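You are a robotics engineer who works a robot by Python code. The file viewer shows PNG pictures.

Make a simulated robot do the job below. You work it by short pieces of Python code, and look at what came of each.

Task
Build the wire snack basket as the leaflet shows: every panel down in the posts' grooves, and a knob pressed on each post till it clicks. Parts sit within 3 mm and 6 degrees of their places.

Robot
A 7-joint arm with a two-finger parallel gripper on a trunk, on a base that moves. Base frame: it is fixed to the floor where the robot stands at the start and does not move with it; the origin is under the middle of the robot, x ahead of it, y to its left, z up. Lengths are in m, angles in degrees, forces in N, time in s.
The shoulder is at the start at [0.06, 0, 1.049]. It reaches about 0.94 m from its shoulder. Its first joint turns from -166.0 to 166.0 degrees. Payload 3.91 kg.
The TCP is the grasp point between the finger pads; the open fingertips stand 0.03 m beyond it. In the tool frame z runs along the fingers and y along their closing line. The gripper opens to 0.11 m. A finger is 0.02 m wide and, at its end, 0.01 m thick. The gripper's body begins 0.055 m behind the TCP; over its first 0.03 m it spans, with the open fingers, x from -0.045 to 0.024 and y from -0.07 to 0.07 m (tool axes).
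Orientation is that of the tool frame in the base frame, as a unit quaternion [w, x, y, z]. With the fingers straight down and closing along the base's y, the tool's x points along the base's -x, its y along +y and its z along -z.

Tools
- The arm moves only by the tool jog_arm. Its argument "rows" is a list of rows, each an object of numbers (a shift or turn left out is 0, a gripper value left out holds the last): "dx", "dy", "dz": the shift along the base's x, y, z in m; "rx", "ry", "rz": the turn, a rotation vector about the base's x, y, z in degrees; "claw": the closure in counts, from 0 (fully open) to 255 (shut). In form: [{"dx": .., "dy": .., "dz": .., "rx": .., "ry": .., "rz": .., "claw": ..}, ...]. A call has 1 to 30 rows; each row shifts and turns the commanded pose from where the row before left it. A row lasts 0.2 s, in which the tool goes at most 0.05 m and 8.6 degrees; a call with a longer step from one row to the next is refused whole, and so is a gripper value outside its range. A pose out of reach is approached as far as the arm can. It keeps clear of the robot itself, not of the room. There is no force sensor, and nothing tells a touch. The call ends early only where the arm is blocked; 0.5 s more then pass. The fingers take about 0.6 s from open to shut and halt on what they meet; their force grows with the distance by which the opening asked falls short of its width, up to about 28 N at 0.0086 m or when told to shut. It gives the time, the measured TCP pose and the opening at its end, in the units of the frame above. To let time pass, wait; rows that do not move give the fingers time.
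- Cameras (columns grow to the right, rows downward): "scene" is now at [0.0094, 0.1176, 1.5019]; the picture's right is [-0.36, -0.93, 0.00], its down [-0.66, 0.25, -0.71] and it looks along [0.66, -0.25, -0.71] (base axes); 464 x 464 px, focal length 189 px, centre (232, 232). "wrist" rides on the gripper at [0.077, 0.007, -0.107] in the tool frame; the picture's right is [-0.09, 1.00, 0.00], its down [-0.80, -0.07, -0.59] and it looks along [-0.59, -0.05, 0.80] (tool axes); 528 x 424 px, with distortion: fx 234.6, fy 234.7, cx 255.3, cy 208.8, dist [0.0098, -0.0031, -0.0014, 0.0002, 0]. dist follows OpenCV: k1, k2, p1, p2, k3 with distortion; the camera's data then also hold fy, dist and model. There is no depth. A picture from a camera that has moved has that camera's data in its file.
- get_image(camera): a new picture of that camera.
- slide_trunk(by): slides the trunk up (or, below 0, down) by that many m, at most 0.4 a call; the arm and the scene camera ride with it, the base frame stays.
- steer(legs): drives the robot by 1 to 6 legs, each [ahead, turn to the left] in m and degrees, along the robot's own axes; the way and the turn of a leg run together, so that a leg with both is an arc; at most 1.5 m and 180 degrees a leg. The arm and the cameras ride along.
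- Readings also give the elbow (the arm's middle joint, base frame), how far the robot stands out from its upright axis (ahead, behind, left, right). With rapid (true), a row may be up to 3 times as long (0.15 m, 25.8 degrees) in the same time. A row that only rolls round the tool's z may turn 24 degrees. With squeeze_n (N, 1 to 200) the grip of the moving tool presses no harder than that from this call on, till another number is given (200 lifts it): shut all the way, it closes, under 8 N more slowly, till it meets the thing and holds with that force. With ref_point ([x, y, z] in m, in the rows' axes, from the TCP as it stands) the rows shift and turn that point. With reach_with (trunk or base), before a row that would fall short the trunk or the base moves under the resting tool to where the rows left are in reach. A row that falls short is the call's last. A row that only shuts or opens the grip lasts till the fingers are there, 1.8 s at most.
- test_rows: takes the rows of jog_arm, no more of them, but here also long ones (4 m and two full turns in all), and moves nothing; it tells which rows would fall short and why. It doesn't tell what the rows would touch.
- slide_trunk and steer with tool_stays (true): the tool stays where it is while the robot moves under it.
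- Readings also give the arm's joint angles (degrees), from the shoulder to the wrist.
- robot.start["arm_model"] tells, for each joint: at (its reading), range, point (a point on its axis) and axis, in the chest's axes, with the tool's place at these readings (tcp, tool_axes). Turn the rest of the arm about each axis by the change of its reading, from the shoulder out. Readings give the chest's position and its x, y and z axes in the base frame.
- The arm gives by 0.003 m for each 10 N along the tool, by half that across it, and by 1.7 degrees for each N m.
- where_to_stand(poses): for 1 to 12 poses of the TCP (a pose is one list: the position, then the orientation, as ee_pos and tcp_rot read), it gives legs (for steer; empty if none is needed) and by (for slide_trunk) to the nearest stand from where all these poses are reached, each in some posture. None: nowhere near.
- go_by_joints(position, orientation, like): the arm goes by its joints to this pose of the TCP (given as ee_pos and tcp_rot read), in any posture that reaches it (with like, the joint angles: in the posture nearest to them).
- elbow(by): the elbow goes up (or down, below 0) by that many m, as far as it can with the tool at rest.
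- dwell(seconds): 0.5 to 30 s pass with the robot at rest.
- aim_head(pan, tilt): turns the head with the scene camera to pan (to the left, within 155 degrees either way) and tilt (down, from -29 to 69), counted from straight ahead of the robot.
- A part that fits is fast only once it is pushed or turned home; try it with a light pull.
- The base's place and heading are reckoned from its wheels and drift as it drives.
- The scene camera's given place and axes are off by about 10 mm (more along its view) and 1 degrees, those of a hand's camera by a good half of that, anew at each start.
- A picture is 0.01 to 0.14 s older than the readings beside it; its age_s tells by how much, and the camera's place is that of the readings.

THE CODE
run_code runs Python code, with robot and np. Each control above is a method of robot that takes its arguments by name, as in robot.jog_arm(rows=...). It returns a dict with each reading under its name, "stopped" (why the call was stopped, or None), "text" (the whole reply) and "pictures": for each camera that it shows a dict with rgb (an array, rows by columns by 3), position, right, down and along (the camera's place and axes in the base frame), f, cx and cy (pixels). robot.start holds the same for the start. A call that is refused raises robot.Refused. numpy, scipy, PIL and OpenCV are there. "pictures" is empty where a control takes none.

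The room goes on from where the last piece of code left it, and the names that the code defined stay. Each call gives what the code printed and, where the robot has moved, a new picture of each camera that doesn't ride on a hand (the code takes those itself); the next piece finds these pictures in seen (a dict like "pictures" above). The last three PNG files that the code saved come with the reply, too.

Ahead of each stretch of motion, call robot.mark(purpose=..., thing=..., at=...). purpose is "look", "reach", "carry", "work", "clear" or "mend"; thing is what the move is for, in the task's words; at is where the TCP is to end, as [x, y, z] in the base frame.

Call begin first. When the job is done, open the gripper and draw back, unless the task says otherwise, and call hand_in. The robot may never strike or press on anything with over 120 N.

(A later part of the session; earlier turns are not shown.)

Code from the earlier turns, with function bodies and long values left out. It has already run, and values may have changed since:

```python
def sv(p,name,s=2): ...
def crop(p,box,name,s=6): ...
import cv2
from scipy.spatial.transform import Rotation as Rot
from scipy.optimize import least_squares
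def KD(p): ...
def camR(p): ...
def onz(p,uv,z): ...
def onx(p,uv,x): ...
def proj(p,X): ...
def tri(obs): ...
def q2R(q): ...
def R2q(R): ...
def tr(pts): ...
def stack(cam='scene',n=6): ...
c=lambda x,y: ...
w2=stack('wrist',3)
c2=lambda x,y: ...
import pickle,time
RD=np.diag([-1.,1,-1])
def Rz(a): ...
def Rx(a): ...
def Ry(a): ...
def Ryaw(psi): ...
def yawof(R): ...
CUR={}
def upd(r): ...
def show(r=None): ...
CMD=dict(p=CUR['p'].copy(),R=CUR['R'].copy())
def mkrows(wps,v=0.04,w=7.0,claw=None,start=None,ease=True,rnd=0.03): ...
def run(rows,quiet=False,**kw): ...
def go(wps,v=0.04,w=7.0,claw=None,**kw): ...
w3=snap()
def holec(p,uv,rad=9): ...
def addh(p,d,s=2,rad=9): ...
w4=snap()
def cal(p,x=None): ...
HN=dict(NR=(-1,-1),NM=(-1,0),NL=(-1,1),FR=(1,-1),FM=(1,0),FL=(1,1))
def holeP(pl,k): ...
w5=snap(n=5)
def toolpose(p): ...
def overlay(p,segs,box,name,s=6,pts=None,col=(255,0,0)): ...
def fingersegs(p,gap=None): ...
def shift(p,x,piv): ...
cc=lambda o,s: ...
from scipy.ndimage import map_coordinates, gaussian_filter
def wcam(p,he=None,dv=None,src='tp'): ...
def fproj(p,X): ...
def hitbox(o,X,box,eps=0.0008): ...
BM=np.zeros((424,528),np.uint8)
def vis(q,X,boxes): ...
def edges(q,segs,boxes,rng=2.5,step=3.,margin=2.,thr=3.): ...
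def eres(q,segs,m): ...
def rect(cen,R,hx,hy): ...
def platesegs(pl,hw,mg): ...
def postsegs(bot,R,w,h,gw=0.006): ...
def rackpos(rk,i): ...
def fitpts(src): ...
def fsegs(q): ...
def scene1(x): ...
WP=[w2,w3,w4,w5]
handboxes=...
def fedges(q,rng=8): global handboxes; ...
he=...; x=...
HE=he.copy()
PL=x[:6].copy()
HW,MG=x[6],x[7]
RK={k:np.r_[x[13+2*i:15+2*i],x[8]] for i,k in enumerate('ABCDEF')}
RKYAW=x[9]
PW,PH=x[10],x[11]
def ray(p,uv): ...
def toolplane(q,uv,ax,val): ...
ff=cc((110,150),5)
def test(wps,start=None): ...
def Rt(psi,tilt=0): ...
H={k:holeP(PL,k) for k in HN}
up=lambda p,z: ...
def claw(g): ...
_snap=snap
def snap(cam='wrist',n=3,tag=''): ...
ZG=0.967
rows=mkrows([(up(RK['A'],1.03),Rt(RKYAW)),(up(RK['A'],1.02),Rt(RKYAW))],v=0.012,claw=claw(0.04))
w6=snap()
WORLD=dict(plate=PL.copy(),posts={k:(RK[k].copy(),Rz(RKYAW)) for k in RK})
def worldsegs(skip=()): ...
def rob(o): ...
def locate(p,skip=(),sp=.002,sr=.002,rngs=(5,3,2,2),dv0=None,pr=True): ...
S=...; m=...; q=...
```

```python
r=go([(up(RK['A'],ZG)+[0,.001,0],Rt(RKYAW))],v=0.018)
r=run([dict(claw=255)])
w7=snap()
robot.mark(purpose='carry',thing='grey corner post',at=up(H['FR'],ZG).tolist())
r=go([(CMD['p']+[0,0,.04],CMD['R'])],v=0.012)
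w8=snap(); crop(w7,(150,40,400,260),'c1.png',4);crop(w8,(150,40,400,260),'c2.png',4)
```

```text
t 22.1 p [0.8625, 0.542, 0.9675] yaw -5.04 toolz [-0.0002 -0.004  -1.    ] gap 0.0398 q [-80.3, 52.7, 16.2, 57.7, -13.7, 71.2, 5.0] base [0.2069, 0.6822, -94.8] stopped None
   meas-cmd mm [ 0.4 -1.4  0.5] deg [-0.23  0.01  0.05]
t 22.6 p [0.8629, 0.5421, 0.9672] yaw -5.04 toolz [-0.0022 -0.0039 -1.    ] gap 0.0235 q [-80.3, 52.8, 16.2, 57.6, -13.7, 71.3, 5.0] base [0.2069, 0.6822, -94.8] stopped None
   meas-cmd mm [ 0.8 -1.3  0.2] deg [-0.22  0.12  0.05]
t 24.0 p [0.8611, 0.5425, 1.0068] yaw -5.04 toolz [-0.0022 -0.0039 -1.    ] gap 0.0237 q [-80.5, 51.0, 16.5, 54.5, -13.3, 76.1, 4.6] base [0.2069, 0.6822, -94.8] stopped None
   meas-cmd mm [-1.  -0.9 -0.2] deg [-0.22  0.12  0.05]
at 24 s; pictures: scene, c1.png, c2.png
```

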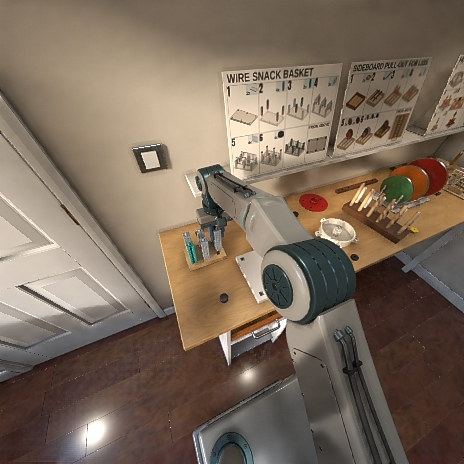

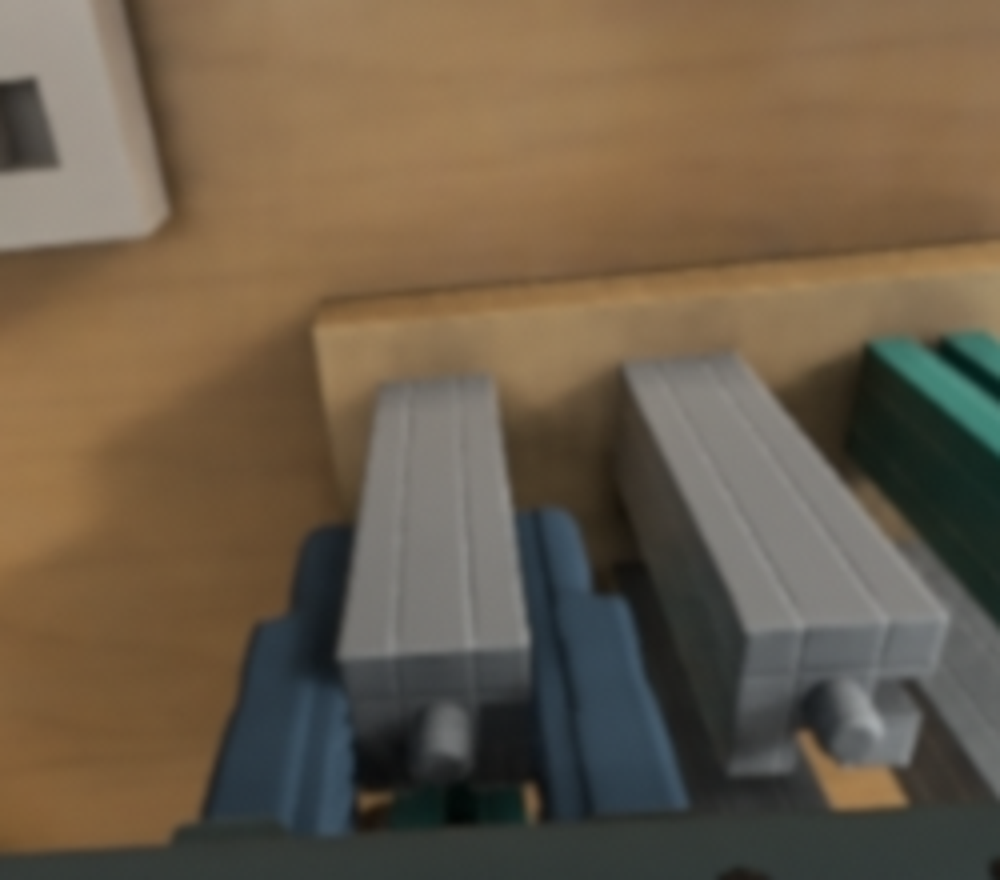

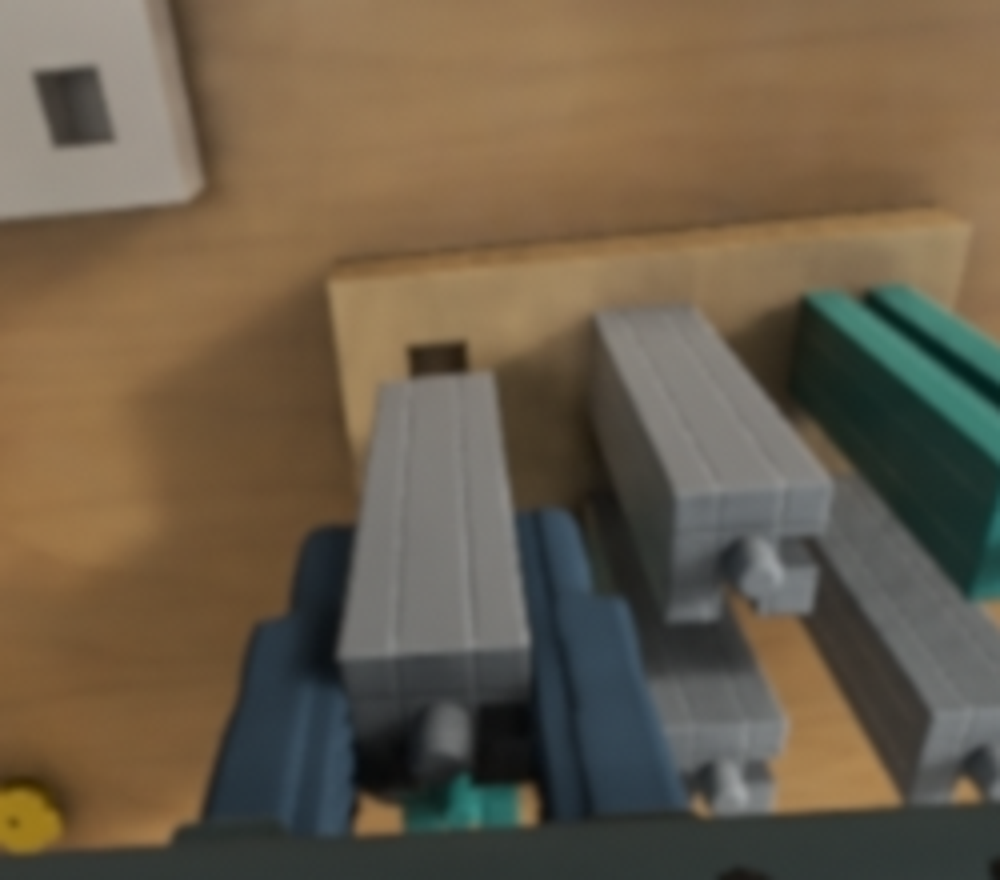

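```python
FL_=np.diag([-1.,1,-1])
def heldpost(q,hp,tilt=0):
    """hp: shoulder middle in tool frame (3), small rotvec (3)"""
    R=q['TR']@Rot.from_rotvec(hp[3:]).as_matrix()@(Rt(0,tilt).T)
    return q['T']+q['TR']@hp[:3],R
def fitheld(p,hp0,tilt=0,skip=(),sp=.002,sr=.002,rngs=(4,3,2,2),dv0=None,extra=[],hs=(.002,.0005,.002,.004,.01,.004),show_=True):
    S0,B0=worldsegs(skip); S0=S0+extra; y=np.r_[np.zeros(6) if dv0 is None else dv0,hp0]
    def mod(y):
        q=wcam(p,dv=y[:6]); b_,R=heldpost(q,y[6:],tilt); s_,bx=postsegs(b_,R,PW,PH,gw=.009); return q,s_,bx
    for rng in rngs:
        q,s_,bx=mod(y); m=edges(q,S0,B0+[(bx[0],bx[1],np.array(bx[2])+.002)],rng=rng)
        global handboxes
        hb=handboxes;handboxes=lambda q:[]
        sel=[0,1,2,3,4] ; mh=edges(q,[s_[i] for i in sel],[],rng=min(rng,3),step=2);handboxes=hb
        def f(y):
            q,s_,bx=mod(y); return np.r_[rob(eres(q,S0,m)/.6),rob(eres(q,[s_[i] for i in sel],mh)/.6),y[:3]/sp,y[3:6]/sr,(y[6:]-hp0)/hs]
        so=least_squares(f,y,x_scale=.01);y=so.x
    q,s_,bx=mod(y); b_,R=heldpost(q,y[6:],tilt); p['dv']=y[:6]
    print('n',len(m[0]),len(mh[0]),'mad %.2f'%np.median(abs(eres(q,S0,m))),'vis-read',(y[:3]*1000).round(1),np.degrees(y[3:6]).round(2),'vis-cmd',((q['T']-p['cp'])*1000).round(1),'held',(y[6:9]*1000).round(1),np.degrees(y[9:]).round(2))
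    if show_: overlay(q,S0+[s_[i] for i in sel],(100,0,430,260),'c1.png',4,pts=np.r_[m[2],mh[2]])
    return q,y[6:],b_,R
hp0=np.array([0,0,ZG-RK['A'][2],0,0,0])
q,hp,b_,R=fitheld(w7,hp0,skip='A'); print('shoulder - socket',(b_-RK['A'])*1000,R[:,2])
q,hp,b_,R=fitheld(w8,hp0,skip='A',extra=rect(RK['A'],Rz(RKYAW),HW/2,HW/2)); print('shoulder - socket',(b_-RK['A'])*1000,R[:,2])
del WORLD['posts']['A']
r=upd(robot.steer(legs=[[0.12,0]])); show(r)
```

```text
n 338 95 mad 0.38 vis-read [-0.5 -0.7 -1. ] [ 0.15 -0.2   0.09] vis-cmd [ 0.3 -2.  -0.8] held [ 0.5  0.6 88.1] [-0.37  0.36  0.01]
shoulder - socket [ 0.1202 -0.5993  0.3884] [ 0.0035 -0.0051  1.    ]
n 347 95 mad 0.30 vis-read [ 0.9 -0.4 -0.9] [ 0.1  -0.17  0.03] vis-cmd [-0.1 -1.3 -1.1] held [ 0.9  0.4 87.8] [-0.19  0.51 -0.02]
shoulder - socket [-0.8606 -0.1365 40.3903] [ 0.007  -0.0016  1.    ]
t 25.4 p [0.8499, 0.424, 1.0058] yaw -5.27 toolz [-0.002   0.0001 -1.    ] gap 0.0237 q [-80.5, 50.9, 16.5, 54.7, -13.3, 76.0, 4.6] base [0.1957, 0.5665, -95.2] stopped None
at 25 s; pictures: scene, c1.png
```

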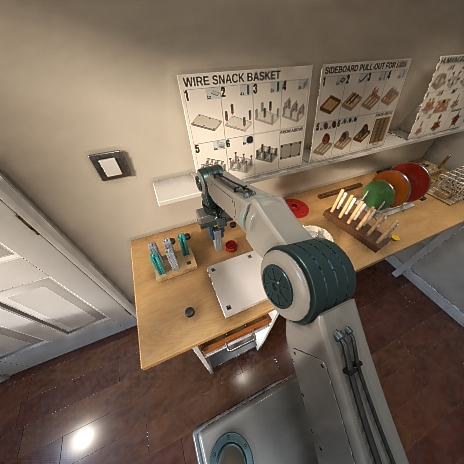

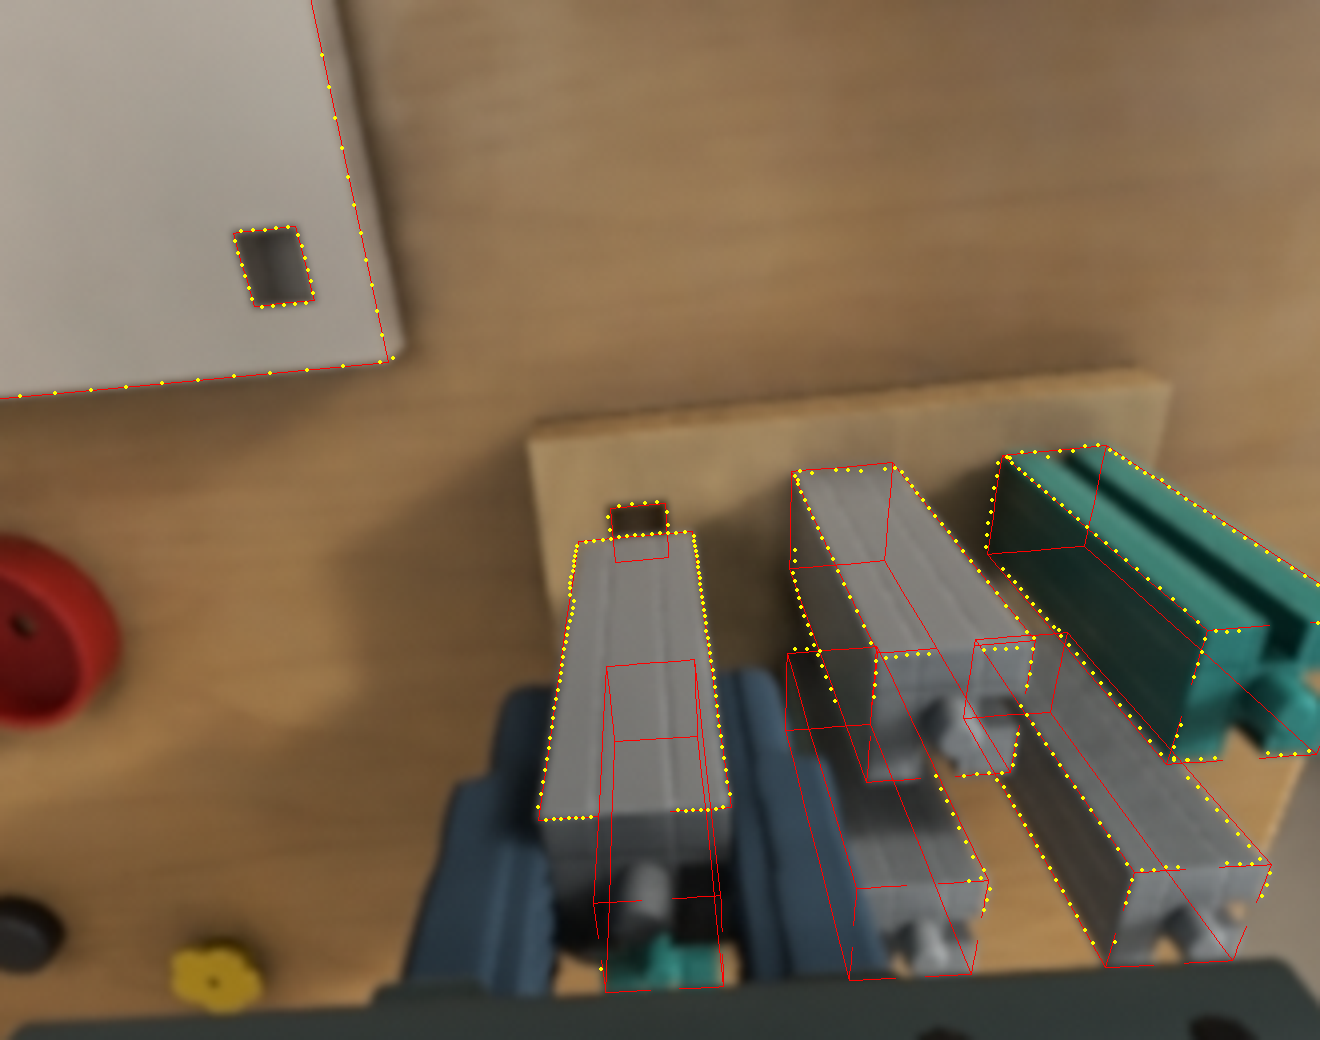

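```python
def resync():
    CMD['p']=CUR['p'].copy();CMD['R']=CUR['R'].copy()
def moveworld(t,ang,piv):
    R=Rz(ang); f=lambda p:piv+R@(p-piv)+t
    pl=WORLD['plate']; WORLD['plate']=np.r_[f(pl[:3]),pl[3]+ang,pl[4:]]
    WORLD['posts']={k:(f(b_),R@Rp) for k,(b_,Rp) in WORLD['posts'].items()}
    for k in WORLD.get('pts',{}): WORLD['pts'][k]=f(WORLD['pts'][k])
def absorb(p,dv,wz=0.):
    """put the planar part of a picture's deviation into the world model"""
    moveworld(-np.array([dv[0],dv[1],wz*dv[2]]),-np.degrees(dv[5]),p['tp']+dv[:3])
resync()
w9=snap()
q,hp_,b_,R=fitheld(w9,hp0,sp=np.array([.01,.01,.002]),sr=np.array([.003,.003,.02]),rngs=(10,6,4,2,2))
```

```text
n 471 95 mad 0.31 vis-read [ 1.5 -1.  -0.5] [-0.09 -0.09  0.16] vis-cmd [ 1.5 -1.  -0.5] held [ 0.7  0.5 88.1] [-0.34  0.48 -0.02]
at 25 s; pictures: c1.png
```

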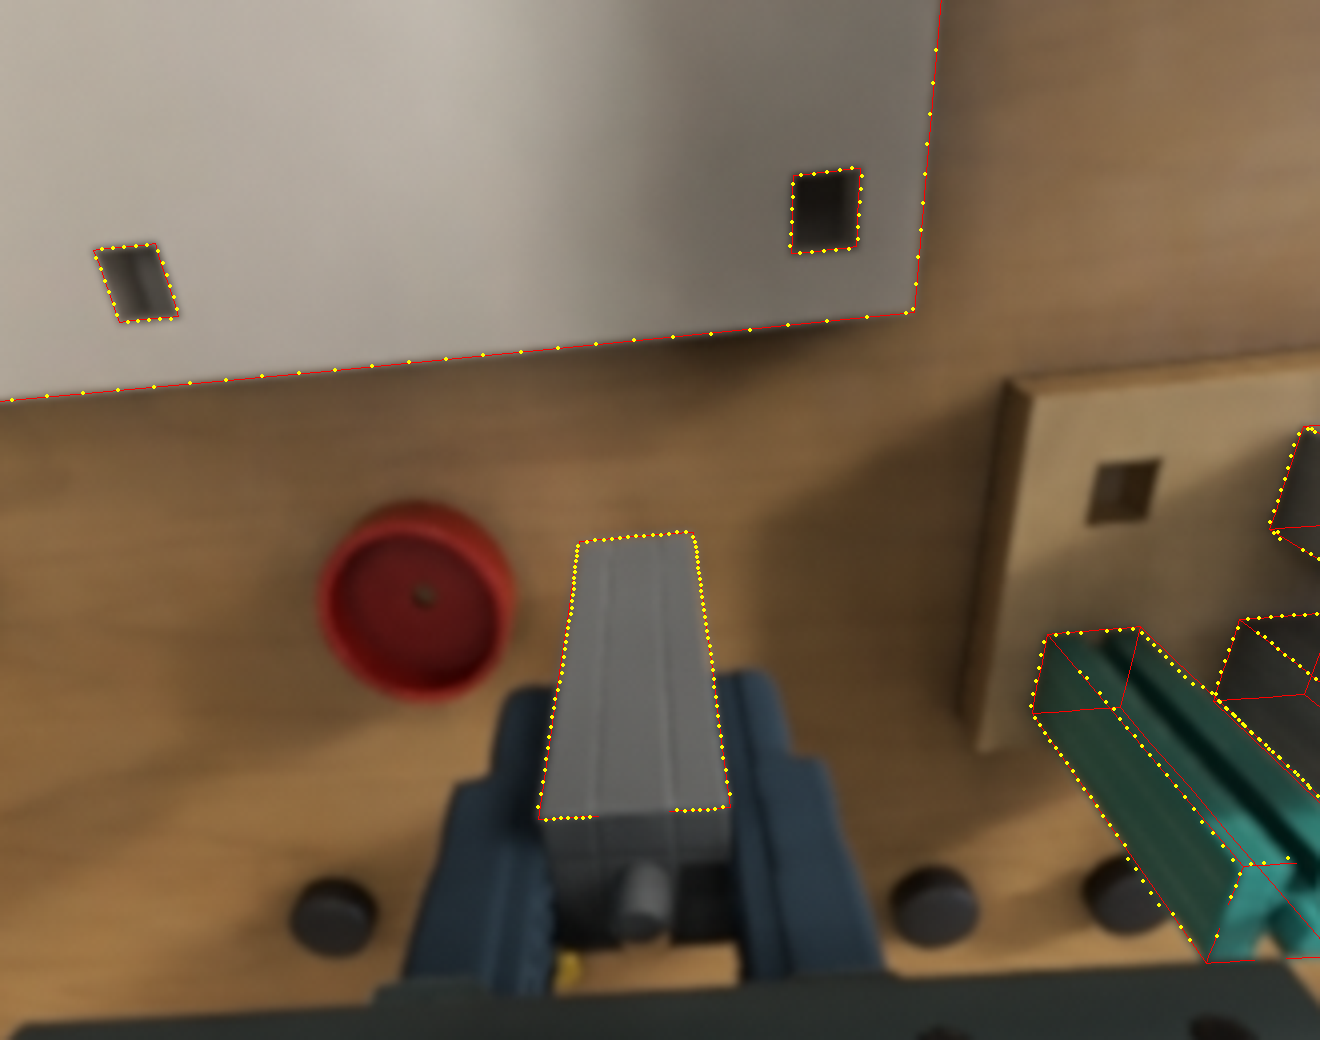

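```python
absorb(w9,w9['dv'])
def hole(k): return holeP(WORLD['plate'],k)
def pyaw(): return WORLD['plate'][3]
hp=np.array([0.0007,0.0005,0.088,-.005,.008,0])
def over(k,psi,h,tilt=0,hp_=None):
    R=Rt(pyaw()+psi,tilt); return hole(k)+[0,0,h]-R@(hp if hp_ is None else hp_)[:3],R
P,R=over('FR',90,0.03)
r=go([(P+[0.0,0.02,0.01],Rt(pyaw()+85)),(P,R)])
p=snap(); q,hp_,b_,Rp=fitheld(p,hp0); print('shoulder-hole mm',(b_-hole('FR'))*1000,'axis',Rp[:,2],'yaw',np.degrees(np.arctan2(Rp[1,0],Rp[0,0]))-pyaw())
```

```text
t 28.8 p [0.7635, 0.173, 0.9963] yaw 84.57 toolz [ 0.003   0.0027 -1.    ] gap 0.0237 q [-49.7, 53.4, 33.6, 56.6, -27.0, 76.6, -101.5] base [0.1957, 0.5665, -95.2] stopped None
   meas-cmd mm [ 0.3 -1.9  1. ] deg [ 0.15 -0.17 -0.24]
n 83 94 mad 0.08 vis-read [-0.5 -3.2  0.4] [0.03 0.03 0.03] vis-cmd [-0.1 -5.   1.4] held [ 0.2 -0.1 89.1] [-0.11  0.52 -0.04]
shoulder-hole mm [ 0.6695 -4.2618 30.2645] axis [0.0008 0.0056 1.    ] yaw 89.79112919371237
at 29 s; pictures: scene, c1.png
```

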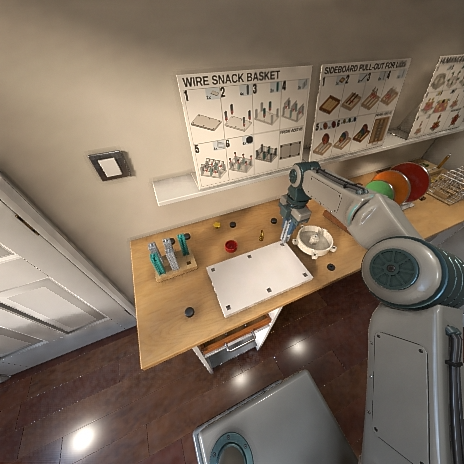

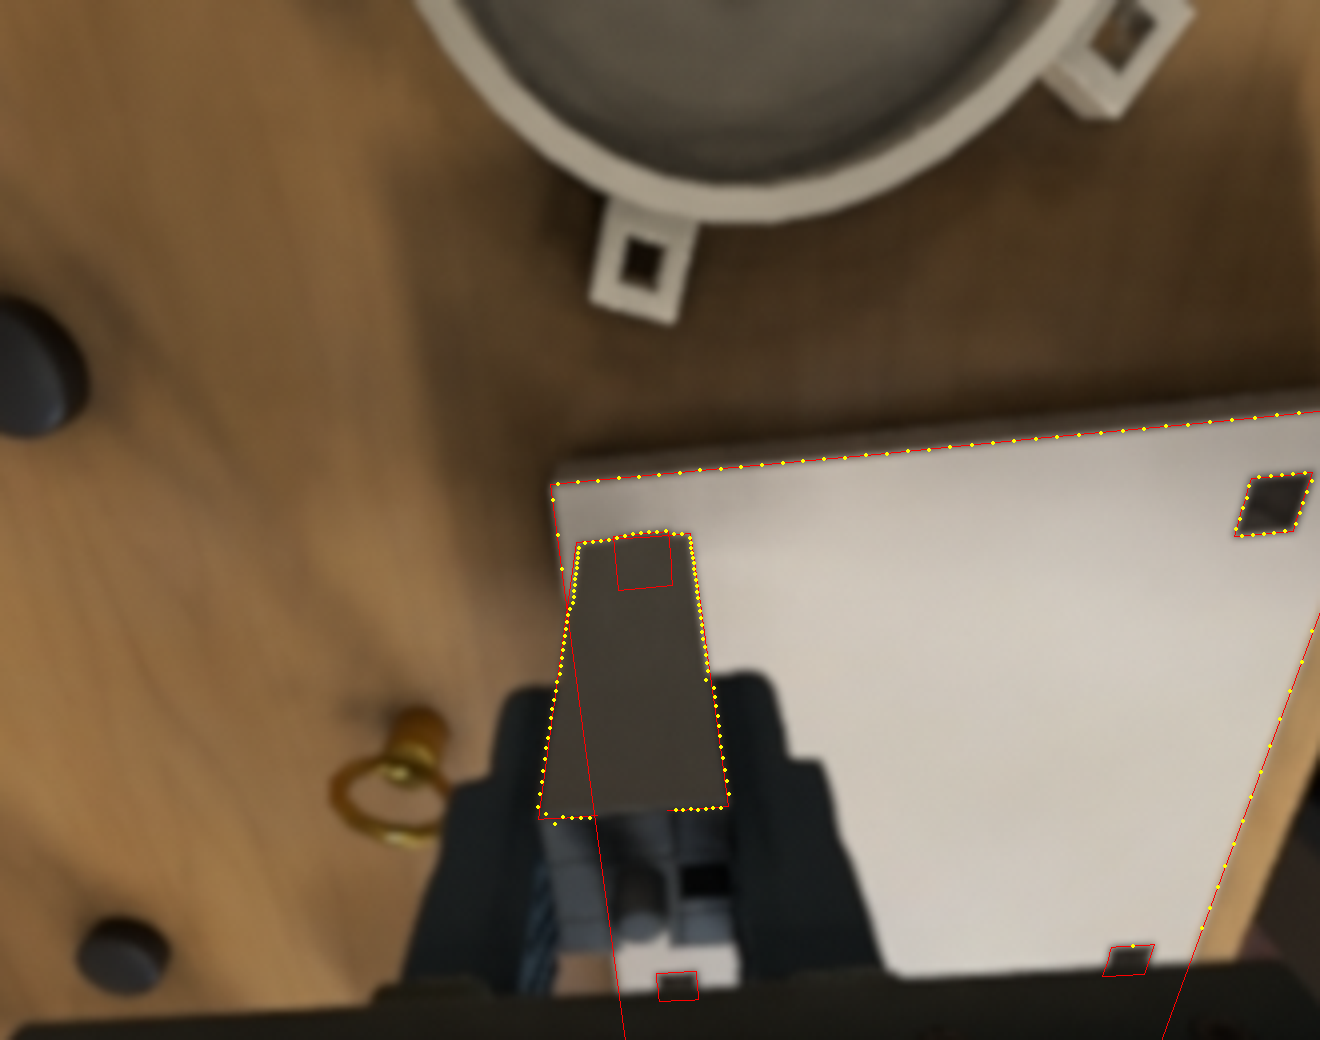

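```python
w10=p
GAM=1.0
def edges(q,segs,boxes,rng=2.5,step=3.,margin=2.,thr=3.,hand=True):
    im=(q['rgb'].astype(float)/255)**GAM; out=[]; ss=np.arange(-rng-1,rng+1.01,.25)
    for i,(A,B) in enumerate(segs):
        if ((np.array([A,B])-q['position'])@q['along']).min()<0.02: continue
        uv=fproj(q,np.array([A,B])); L=np.linalg.norm(uv[1]-uv[0])
        if L<2*margin+.5: continue
        n=int(min(40,max(1,round((L-2*margin)/step)+1))); ts=np.linspace(margin/L,1-margin/L,n) if n>1 else np.array([.5])
        X=A+ts[:,None]*(B-A); ok=vis(q,X,boxes,hand)
        for t,Xi in zip(ts[ok],X[ok]):
            u=fproj(q,np.array([Xi,Xi+(B-A)*1e-3])); d=u[1]-u[0]; d/=np.linalg.norm(d); nn=np.array([-d[1],d[0]])
            P=u[0]+ss[:,None,None]*nn+np.array([-1,0,1])[None,:,None]*d
            pr=np.stack([map_coordinates(im[:,:,k],[P[...,1],P[...,0]],order=1,mode='nearest').mean(1) for k in range(3)],1)
            g=np.linalg.norm(pr[8:]-pr[:-8],axis=1)/2; s_=ss[4:-4]
            k=np.argmax(g)
            if k==0 or k==len(g)-1: continue
            st_=np.linalg.norm(pr[k+8]**(1/GAM)-pr[k]**(1/GAM))*255/2
            if st_<thr: continue
            w_=np.clip(g-0.8*g[k],0,None)*(abs(s_-s_[k])<1.3); off=(w_*s_).sum()/w_.sum()
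            out.append((i,t,u[0]+off*nn,nn,st_))
    if not out: return (np.zeros(0,int),np.zeros(0),np.zeros((0,2)),np.zeros((0,2)),np.zeros(0))
    return tuple(np.array(a_) for a_ in zip(*out))
def vis(q,X,boxes,hand=True):
    uv=fproj(q,X); H_,W_=q['rgb'].shape[:2]
    ok=(uv[:,0]>5)&(uv[:,0]<W_-6)&(uv[:,1]>5)&(uv[:,1]<H_-6)&((X-q['position'])@q['along']>0.02)
    if q['cam']=='wrist':
        ok&=BM[np.clip(uv[:,1],0,H_-1).astype(int),np.clip(uv[:,0],0,W_-1).astype(int)]==0
        if hand: boxes=list(boxes)+handboxes(q)
    for b_ in boxes: ok&=~hitbox(q['position'],X,b_)
    return ok
for GAM in (1.0,1.6,2.2):
    print('gamma',GAM)
    for pp in (w8,w9,w10):
        q=wcam(pp); b_,R=heldpost(q,hp); s_,bx=postsegs(b_,R,PW,PH,gw=.009); s_=s_[:5]
        m=edges(q,s_,[],rng=3,step=2,hand=False); e=eres(q,s_,m)
        print([np.round(np.median(e[m[0]==i]),2) for i in range(5)], 'lower ends',[np.round(np.median(e[(m[0]==i)&(m[1]<.25)]),2) for i in (0,4)])
```

```text
gamma 1.0
[np.float64(-0.17), np.float64(-0.04), np.float64(-0.07), np.float64(0.26), np.float64(-0.04)] lower ends [np.float64(-0.57), np.float64(0.01)]
[np.float64(-0.0), np.float64(0.02), np.float64(-0.09), np.float64(0.16), np.float64(-0.02)] lower ends [np.float64(-0.02), np.float64(0.01)]
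[np.float64(-0.11), np.float64(-0.13), np.float64(-0.24), np.float64(0.28), np.float64(-1.05)] lower ends [np.float64(0.17), np.float64(-1.0)]
gamma 1.6
[np.float64(0.14), np.float64(0.07), np.float64(-0.16), np.float64(0.11), np.float64(-0.17)] lower ends [np.float64(-0.62), np.float64(-0.14)]
[np.float64(0.0), np.float64(0.13), np.float64(-0.18), np.float64(0.04), np.float64(-0.18)] lower ends [np.float64(-0.21), np.float64(-0.08)]
[np.float64(-0.2), np.float64(-0.19), np.float64(-0.36), np.float64(0.5), np.float64(-0.82)] lower ends [np.float64(0.06), np.float64(-0.8)]
gamma 2.2
[np.float64(0.37), np.float64(0.18), np.float64(-0.22), np.float64(-0.02), np.float64(-0.29)] lower ends [np.float64(-0.66), np.float64(-0.26)]
[np.float64(0.24), np.float64(0.22), np.float64(-0.25), np.float64(-0.09), np.float64(-0.37)] lower ends [np.float64(-0.41), np.float64(-0.21)]
[np.float64(-0.22), np.float64(-0.12), np.float64(-0.43), np.float64(0.68), np.float64(-0.65)] lower ends [np.float64(-0.01), np.float64(-0.63)]
at 29 s; pictures: none, as the robot has not moved
```

```python
GAM=2.2
def fedges(q,rng=3): return edges(q,fsegs(q),[],rng=rng,hand=False)
def BA(items,x,he,bo,hps,nit=3,sp=.0007,sr=.001):
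    # items: (pic, stand index, skip letters, held index or None, tilt)
    n=len(items); dv=np.array([it[0].get('dvb',np.zeros(6)) for it in items]); nx=len(x); nb=len(bo); nh=len(hps)
    def unpack(y): return y[:nx],y[nx:nx+6],y[nx+6:nx+6+3*nb].reshape(-1,3),y[nx+6+3*nb:nx+6+3*nb+6*nh].reshape(-1,6),y[nx+6+3*nb+6*nh:].reshape(-1,6)
    def camk(k,he,bo,dv):
        p,si=items[k][:2]; d=dv[k].copy()
        if si>0:
            o=bo[si-1]; piv=np.array([.75,.4,0]); d[:3]+=Rz(np.degrees(o[2]))@(p['tp']-piv)-(p['tp']-piv)+[o[0],o[1],0]; d[5]+=o[2]
        return wcam(p,he,d)
    def sc(x):
        S0=platesegs(x[:6],x[6],x[7]); PS={k:postsegs(np.r_[x[13+2*i:15+2*i],x[8]],Rz(x[9]),x[10],x[11],gw=.009) for i,k in enumerate('ABCDEF')}
        return S0,PS
    def mod(k,x,he,bo,hps,dv,pre):
        q=camk(k,he,bo,dv); S=list(pre[0]);B=[]
        for kk,(s_,bx) in pre[1].items():
            if kk not in items[k][2]: S+=s_;B.append(bx)
        Sh=[]
        if items[k][3] is not None:
            b_,R=heldpost(q,hps[items[k][3]],items[k][4]); s_,bx=postsegs(b_,R,x[10],x[11],gw=.009); Sh=s_[:5]; B.append((bx[0],bx[1],np.array(bx[2])+.002))
        return q,S,B,Sh
    y=np.r_[x,he,np.ravel(bo),np.ravel(hps),dv.ravel()]; hp00=np.array(hps)
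    for it in range(nit):
        a_=unpack(y);pre=sc(a_[0]);M=[]
        for k in range(n):
            q,S,B,Sh=mod(k,*a_,pre); M.append((edges(q,S,B,rng=3 if it==0 else 2),edges(q,Sh,[],rng=2,hand=False)))
        MF=fedges(camk(2,a_[1],a_[2],a_[4]))
        def f(y):
            a_=unpack(y);pre=sc(a_[0]);o=[]
            for k in range(n):
                q,S,B,Sh=mod(k,*a_,pre); o.append(eres(q,S,M[k][0])/.6)
                if Sh: o.append(eres(q,Sh,M[k][1])/1.)
            q=camk(2,a_[1],a_[2],a_[4]); o.append(eres(q,fsegs(q),MF)/2)
            return np.r_[rob(np.concatenate(o)),a_[1][:3]/.005,a_[1][3:]/.008,(a_[4]/np.array([sp]*3+[sr]*3)).ravel(),y[12],((a_[3]-hp00)/[.002,.001,.003,.005,.01,.005]).ravel(),a_[2].ravel()/.02]
        so=least_squares(f,y,x_scale=.01,max_nfev=8);y=so.x;print('cost',so.cost,len(so.fun))
    a_=unpack(y); sd=np.sqrt(np.diag(np.linalg.inv(so.jac.T@so.jac)))
    for k in range(n): items[k][0]['dvb']=a_[4][k]
    print('x',a_[0]);print('he',a_[1],'sd',sd[nx:nx+6]);print('bo',a_[2]);print('hp',a_[3]);print((a_[4]*1000).round(1))
    return a_,[mod(k,*a_,sc(a_[0])) for k in range(n)],M
w6['dvb']=w6['dv'].copy()
w10['dvb']=w10['dv'].copy()
items=[(w2,0,'',None,0),(w3,0,'',None,0),(w4,0,'',None,0),(w5,0,'',None,0),(w6,0,'',None,0),(w7,0,'A',0,0),(w8,0,'A',0,0),(w9,1,'A',0,0),(w10,1,'A',0,0)]
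t0=time.time();a_,mods,M=BA(items,x,HE,[[.0015,-.001,.0028]],[hp]);print(time.time()-t0)
q=mods[-1][0]; b_,R=heldpost(q,a_[3][0]); print('shoulder-hole',(b_-holeP(a_[0][:6],'FR'))*1000,R[:,2])
```

```text
cost 605.8928470539034 3117
cost 416.6220514172904 3122
cost 413.61689650534373 3122
x [ 0.7025  0.3309  0.879  -4.9478  0.1505  0.15    0.0146  0.0201  0.8786 -5.5386  0.0241  0.1027 -0.      0.8607  0.5431  0.8655  0.593   0.8698  0.6429
  0.9086  0.5385  0.9131  0.5885  0.9178  0.6387]
he [ 0.0029 -0.0003 -0.0052  0.009   0.0021 -0.0026] sd [0.0003 0.0003 0.0009 0.0007 0.0008 0.0014]
bo [[ 0.0013 -0.001   0.0025]]
hp [[ 0.0012  0.0005  0.0885 -0.0043  0.0031 -0.0014]]
[[-0.2  0.3 -0.4  0.2  0.3  0.1]
 [ 1.2 -0.  -0.5 -0.4  0.3  0. ]
 [-0.6  0.2 -0.   0.4  0.2 -0.9]
 [-0.6  0.1  0.4  0.2  1.3  0.1]
 [-0.1 -0.7  1.8  0.2 -0.9 -0. ]
 [-0.5 -0.1 -0.5  0.6 -0.5  0.6]
 [ 0.8  0.2 -0.7  0.4 -0.7  0.1]
 [ 0.3  0.5 -0.3 -1.3  0.4 -0. ]
 [-0.3 -0.5  0.4 -0.   0.2  0.1]]
14.092637062072754
shoulder-hole [ 0.1906 -4.2644 29.1299] [ 0.0024 -0.0001  1.    ]
at 29 s; pictures: none, as the robot has not moved
```

```python
x=a_[0].copy();HE=a_[1].copy();PL=x[:6].copy();HW,MG=x[6],x[7];RKYAW=-5.2;PW,PH=x[10],x[11];hp=a_[3][0].copy()
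RK={k:np.r_[x[13+2*i:15+2*i],x[8]] for i,k in enumerate('ABCDEF')}
WORLD=dict(plate=PL.copy(),posts={k:(RK[k].copy(),Rz(RKYAW)) for k in 'BCDEF'},pts={})
o=a_[2][0]; moveworld(-np.array([o[0],o[1],0]),-np.degrees(o[2]),np.array([.75,.4,0]))
def fitheld(p,hp0,tilt=0,skip=(),sp=.002,sr=.002,rngs=(4,3,2,2),dv0=None,extra=[],hs=(.002,.0005,.002,.004,.01,.004),show_=True,box=(100,0,430,260)):
    S0,B0=worldsegs(skip); S0=S0+extra; y=np.r_[np.zeros(6) if dv0 is None else dv0,hp0]
    def mod(y):
        q=wcam(p,dv=y[:6]); b_,R=heldpost(q,y[6:],tilt); s_,bx=postsegs(b_,R,PW,PH,gw=.009); return q,s_[:5],bx
    for rng in rngs:
        q,s_,bx=mod(y); m=edges(q,S0,B0+[(bx[0],bx[1],np.array(bx[2])+.0025)],rng=rng)
        mh=edges(q,s_,[],rng=min(rng,3),step=2,hand=False)
        def f(y):
            q,s_,bx=mod(y); return np.r_[rob(eres(q,S0,m)/.6),rob(eres(q,s_,mh)/.6),y[:3]/sp,y[3:6]/sr,(y[6:]-hp0)/hs]
        so=least_squares(f,y,x_scale=.01);y=so.x
    q,s_,bx=mod(y); b_,R=heldpost(q,y[6:],tilt); p['dv']=y[:6]
    print('n',len(m[0]),len(mh[0]),'mad %.2f'%np.median(abs(eres(q,S0,m))),'vis-read',(y[:3]*1000).round(1),np.degrees(y[3:6]).round(2),'vis-cmd',((q['T']-p['cp'])*1000).round(1),'held',(y[6:9]*1000).round(1),np.degrees(y[9:]).round(2))
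    if show_: overlay(q,S0+s_,box,'c1.png',4,pts=np.r_[m[2],mh[2]])
    return q,y[6:],b_,R
HS=(.0005,.0004,.0005,.003,.003,.003)
def postcheck(k,tilt=0,**kw):
    p=snap(); q,hp_,b_,Rp=fitheld(p,hp,tilt,hs=kw.pop('hs',HS),**kw); ye=(np.degrees(np.arctan2(Rp[1,0],Rp[0,0]))-pyaw()+45)%90-45
    print('shoulder-hole mm',((b_-hole(k))*1000).round(2),'axis',Rp[:,2],'yaw err %.2f'%ye); return b_-hole(k),Rp,ye
r=go([(CMD['p']+[-.0002,.0043,-.005],Rz(.2)@CMD['R'])],v=0.01)
e,Rp,ye=postcheck('FR')
```

```text
t 29.5 p [0.7639, 0.179, 0.9915] yaw 85.06 toolz [ 0.0001  0.0028 -1.    ] gap 0.0237 q [-49.7, 53.2, 33.6, 58.1, -27.1, 75.5, -101.3] base [0.1957, 0.5665, -95.2] stopped None
   meas-cmd mm [ 0.9 -0.2  1.2] deg [ 0.16 -0.01  0.04]
n 87 87 mad 0.05 vis-read [ 0.2 -2.  -0.4] [-0.    0.   -0.02] vis-cmd [ 1.1 -2.1  0.8] held [ 1.2  0.3 88.4] [-0.27  0.09 -0.13]
shoulder-hole mm [ 1.21  0.2  23.74] axis [ 0.0034 -0.0005  1.    ] yaw err 0.28
at 29 s; pictures: scene, c1.png
```

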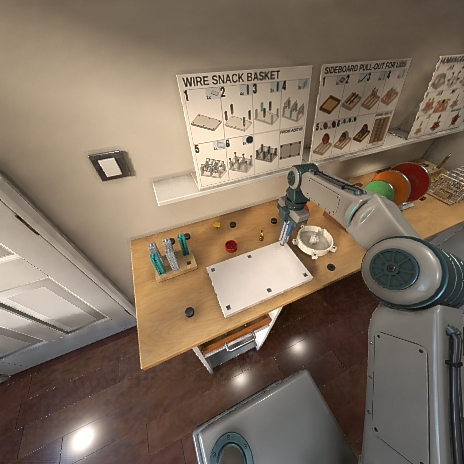

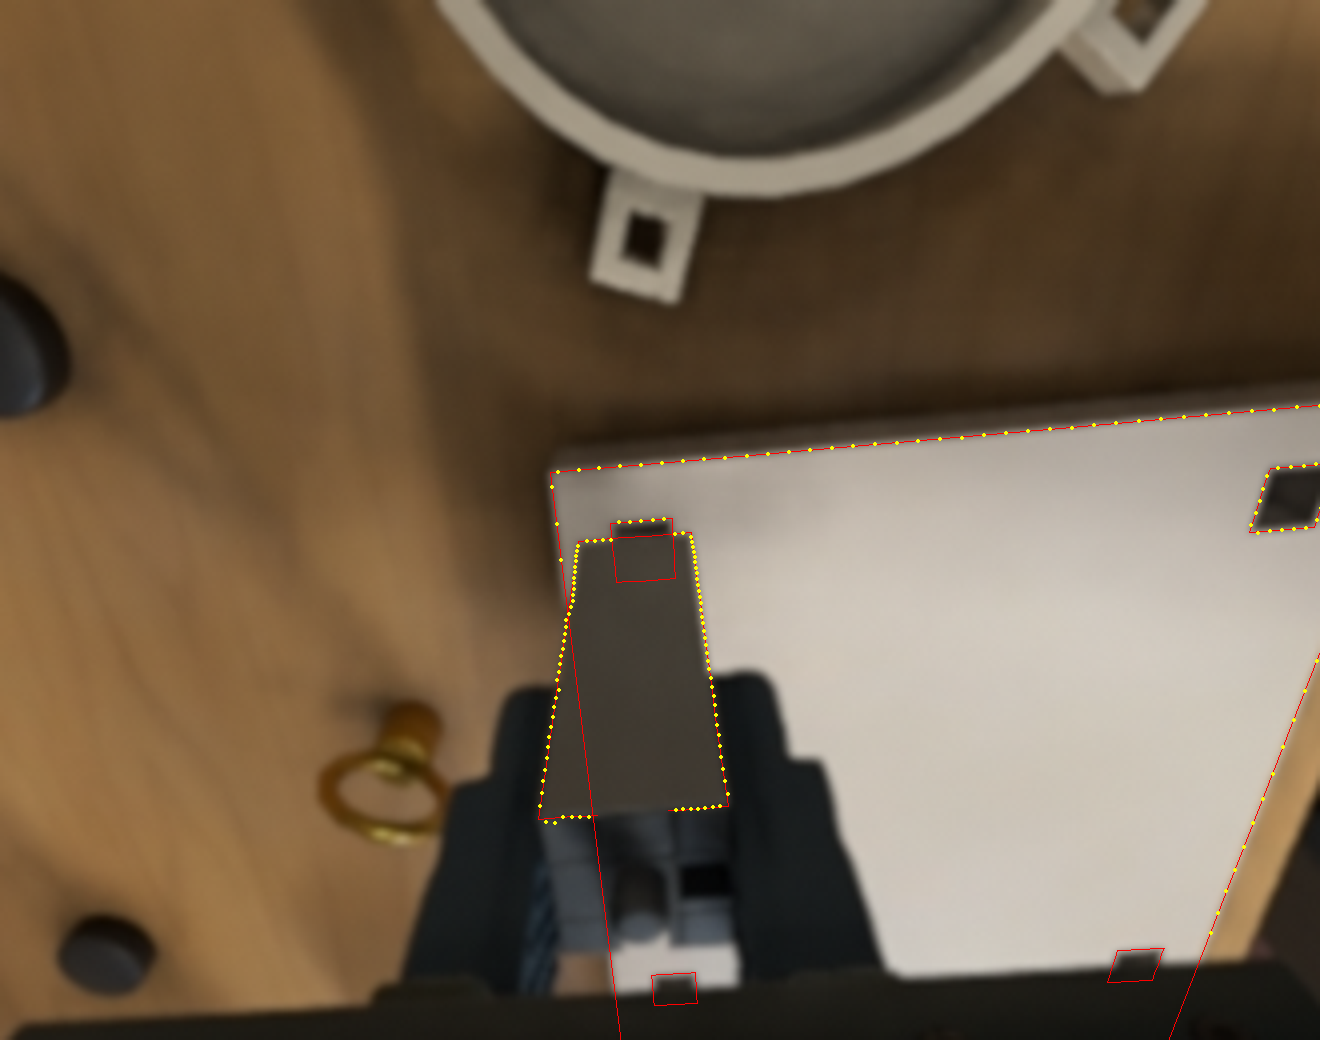

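```python
r=go([(CMD['p']+[-.0010,-.0002,-.004],CMD['R']),(CMD['p']+[-.0010,-.0002,-.014],CMD['R'])],v=0.005)
e,Rp,ye=postcheck('FR',hs=(.002,.0005,.002,.004,.01,.004))
```

```text
t 30.7 p [0.7624, 0.1788, 0.9772] yaw 84.89 toolz [ 0.0058  0.0026 -1.    ] gap 0.0237 q [-49.4, 53.6, 33.4, 60.0, -27.4, 73.2, -100.8] base [0.1957, 0.5665, -95.2] stopped None
   meas-cmd mm [ 0.4 -0.2  0.9] deg [ 0.15 -0.33 -0.12]
n 82 90 mad 0.06 vis-read [-0.2 -1.5 -0.2] [0.01 0.   0.  ] vis-cmd [ 0.2 -1.7  0.7] held [ 1.2  0.3 88.2] [-0.23  0.05 -0.13]
shoulder-hole mm [-0.35  0.35  9.83] axis [-0.0015 -0.0008  1.    ] yaw err 0.20
at 31 s; pictures: scene, c1.png
```

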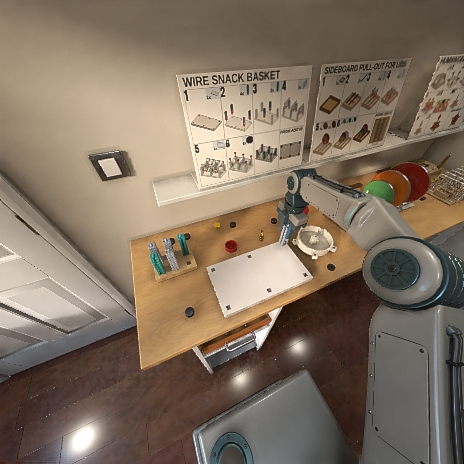

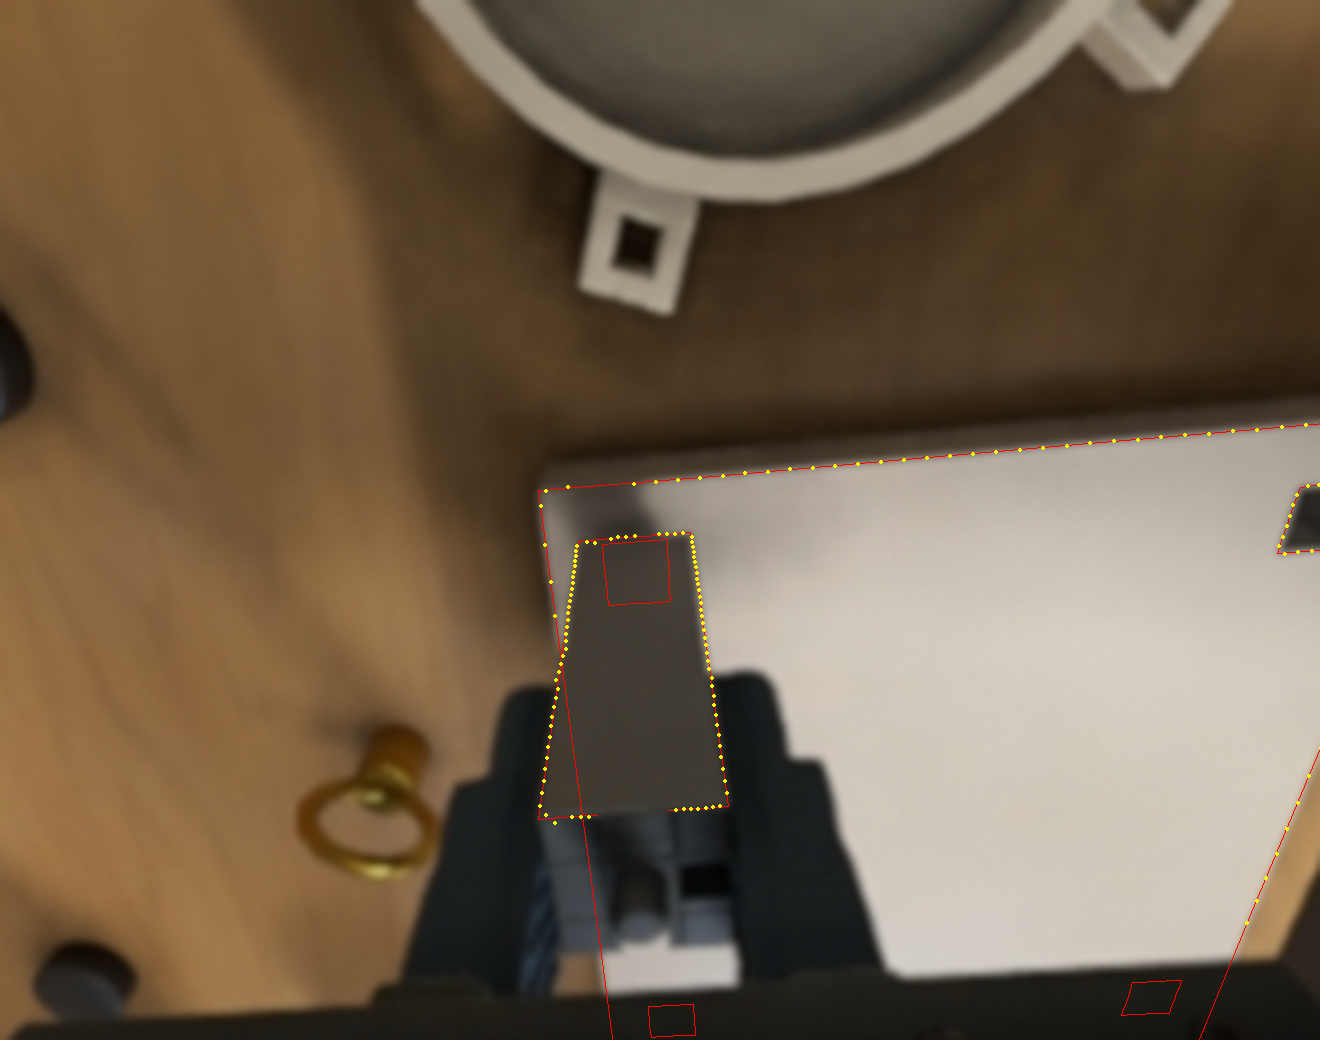

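```python
robot.mark(purpose='work',thing='grey corner post',at=(CMD['p']+[0,0,-.01]).tolist())
r=go([(CMD['p']+[.0002,-.0002,-.0145],CMD['R'])],v=0.005)
e,Rp,ye=postcheck('FR',hs=(.002,.0005,.002,.004,.01,.004))
```

```text
t 31.6 p [0.7624, 0.179, 0.9668] yaw 84.89 toolz [ 0.003   0.0027 -1.    ] gap 0.0237 q [-49.5, 54.2, 33.2, 60.5, -27.6, 72.2, -100.6] base [0.1957, 0.5665, -95.2] stopped None
   meas-cmd mm [0.2 0.2 5. ] deg [ 0.15 -0.17 -0.12]
n 82 86 mad 0.06 vis-read [-0.1 -1.6 -0.5] [-0.01 -0.02  0.04] vis-cmd [ 0.1 -1.3  4.5] held [ 1.4  0.2 88.1] [-0.16  0.07 -0.14]
shoulder-hole mm [-0.28  0.32 -0.74] axis [-0.0011 -0.0001  1.    ] yaw err 0.23
at 32 s; pictures: scene, c1.png
```

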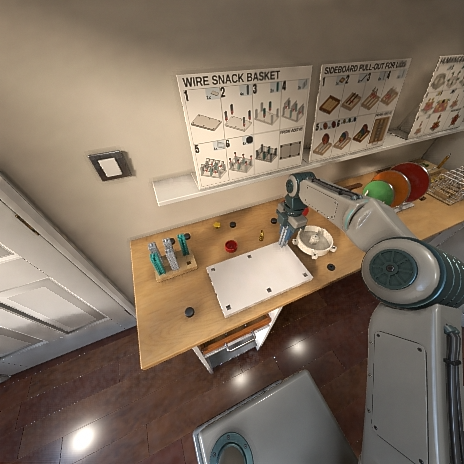

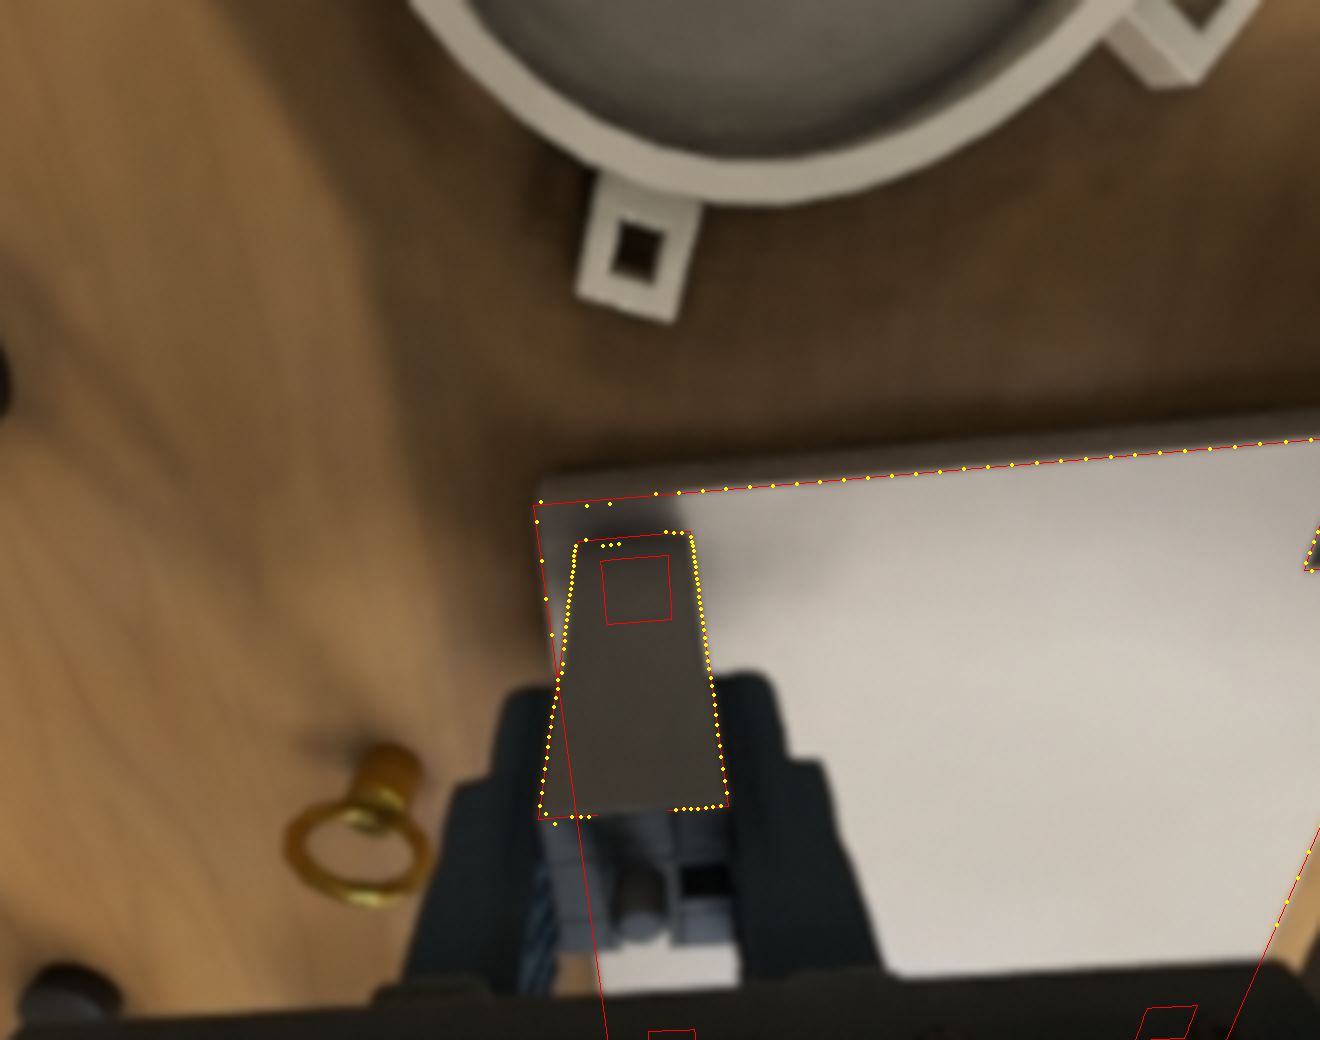

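```python
r=go([(CMD['p']+[0,0,.007],CMD['R'])],v=0.005)
e,Rp,ye=postcheck('FR',hs=(.002,.0005,.002,.004,.01,.004))
```

```text
t 32.9 p [0.7627, 0.1786, 0.9697] yaw 84.89 toolz [ 0.0031  0.0055 -1.    ] gap 0.0237 q [-49.3, 54.0, 33.3, 60.3, -27.5, 72.6, -100.8] base [0.1957, 0.5664, -95.2] stopped None
   meas-cmd mm [ 0.5 -0.2  0.9] deg [ 0.32 -0.18 -0.12]
n 80 88 mad 0.07 vis-read [-0.5 -1.9  0.4] [-0.03 -0.    0.  ] vis-cmd [ 0.1 -2.   1.3] held [ 1.2  0.2 87.9] [-0.16 -0.04 -0.18]
shoulder-hole mm [-0.34  0.05  3.23] axis [-0.0012 -0.0052  1.    ] yaw err 0.26
at 33 s; pictures: scene, c1.png
```

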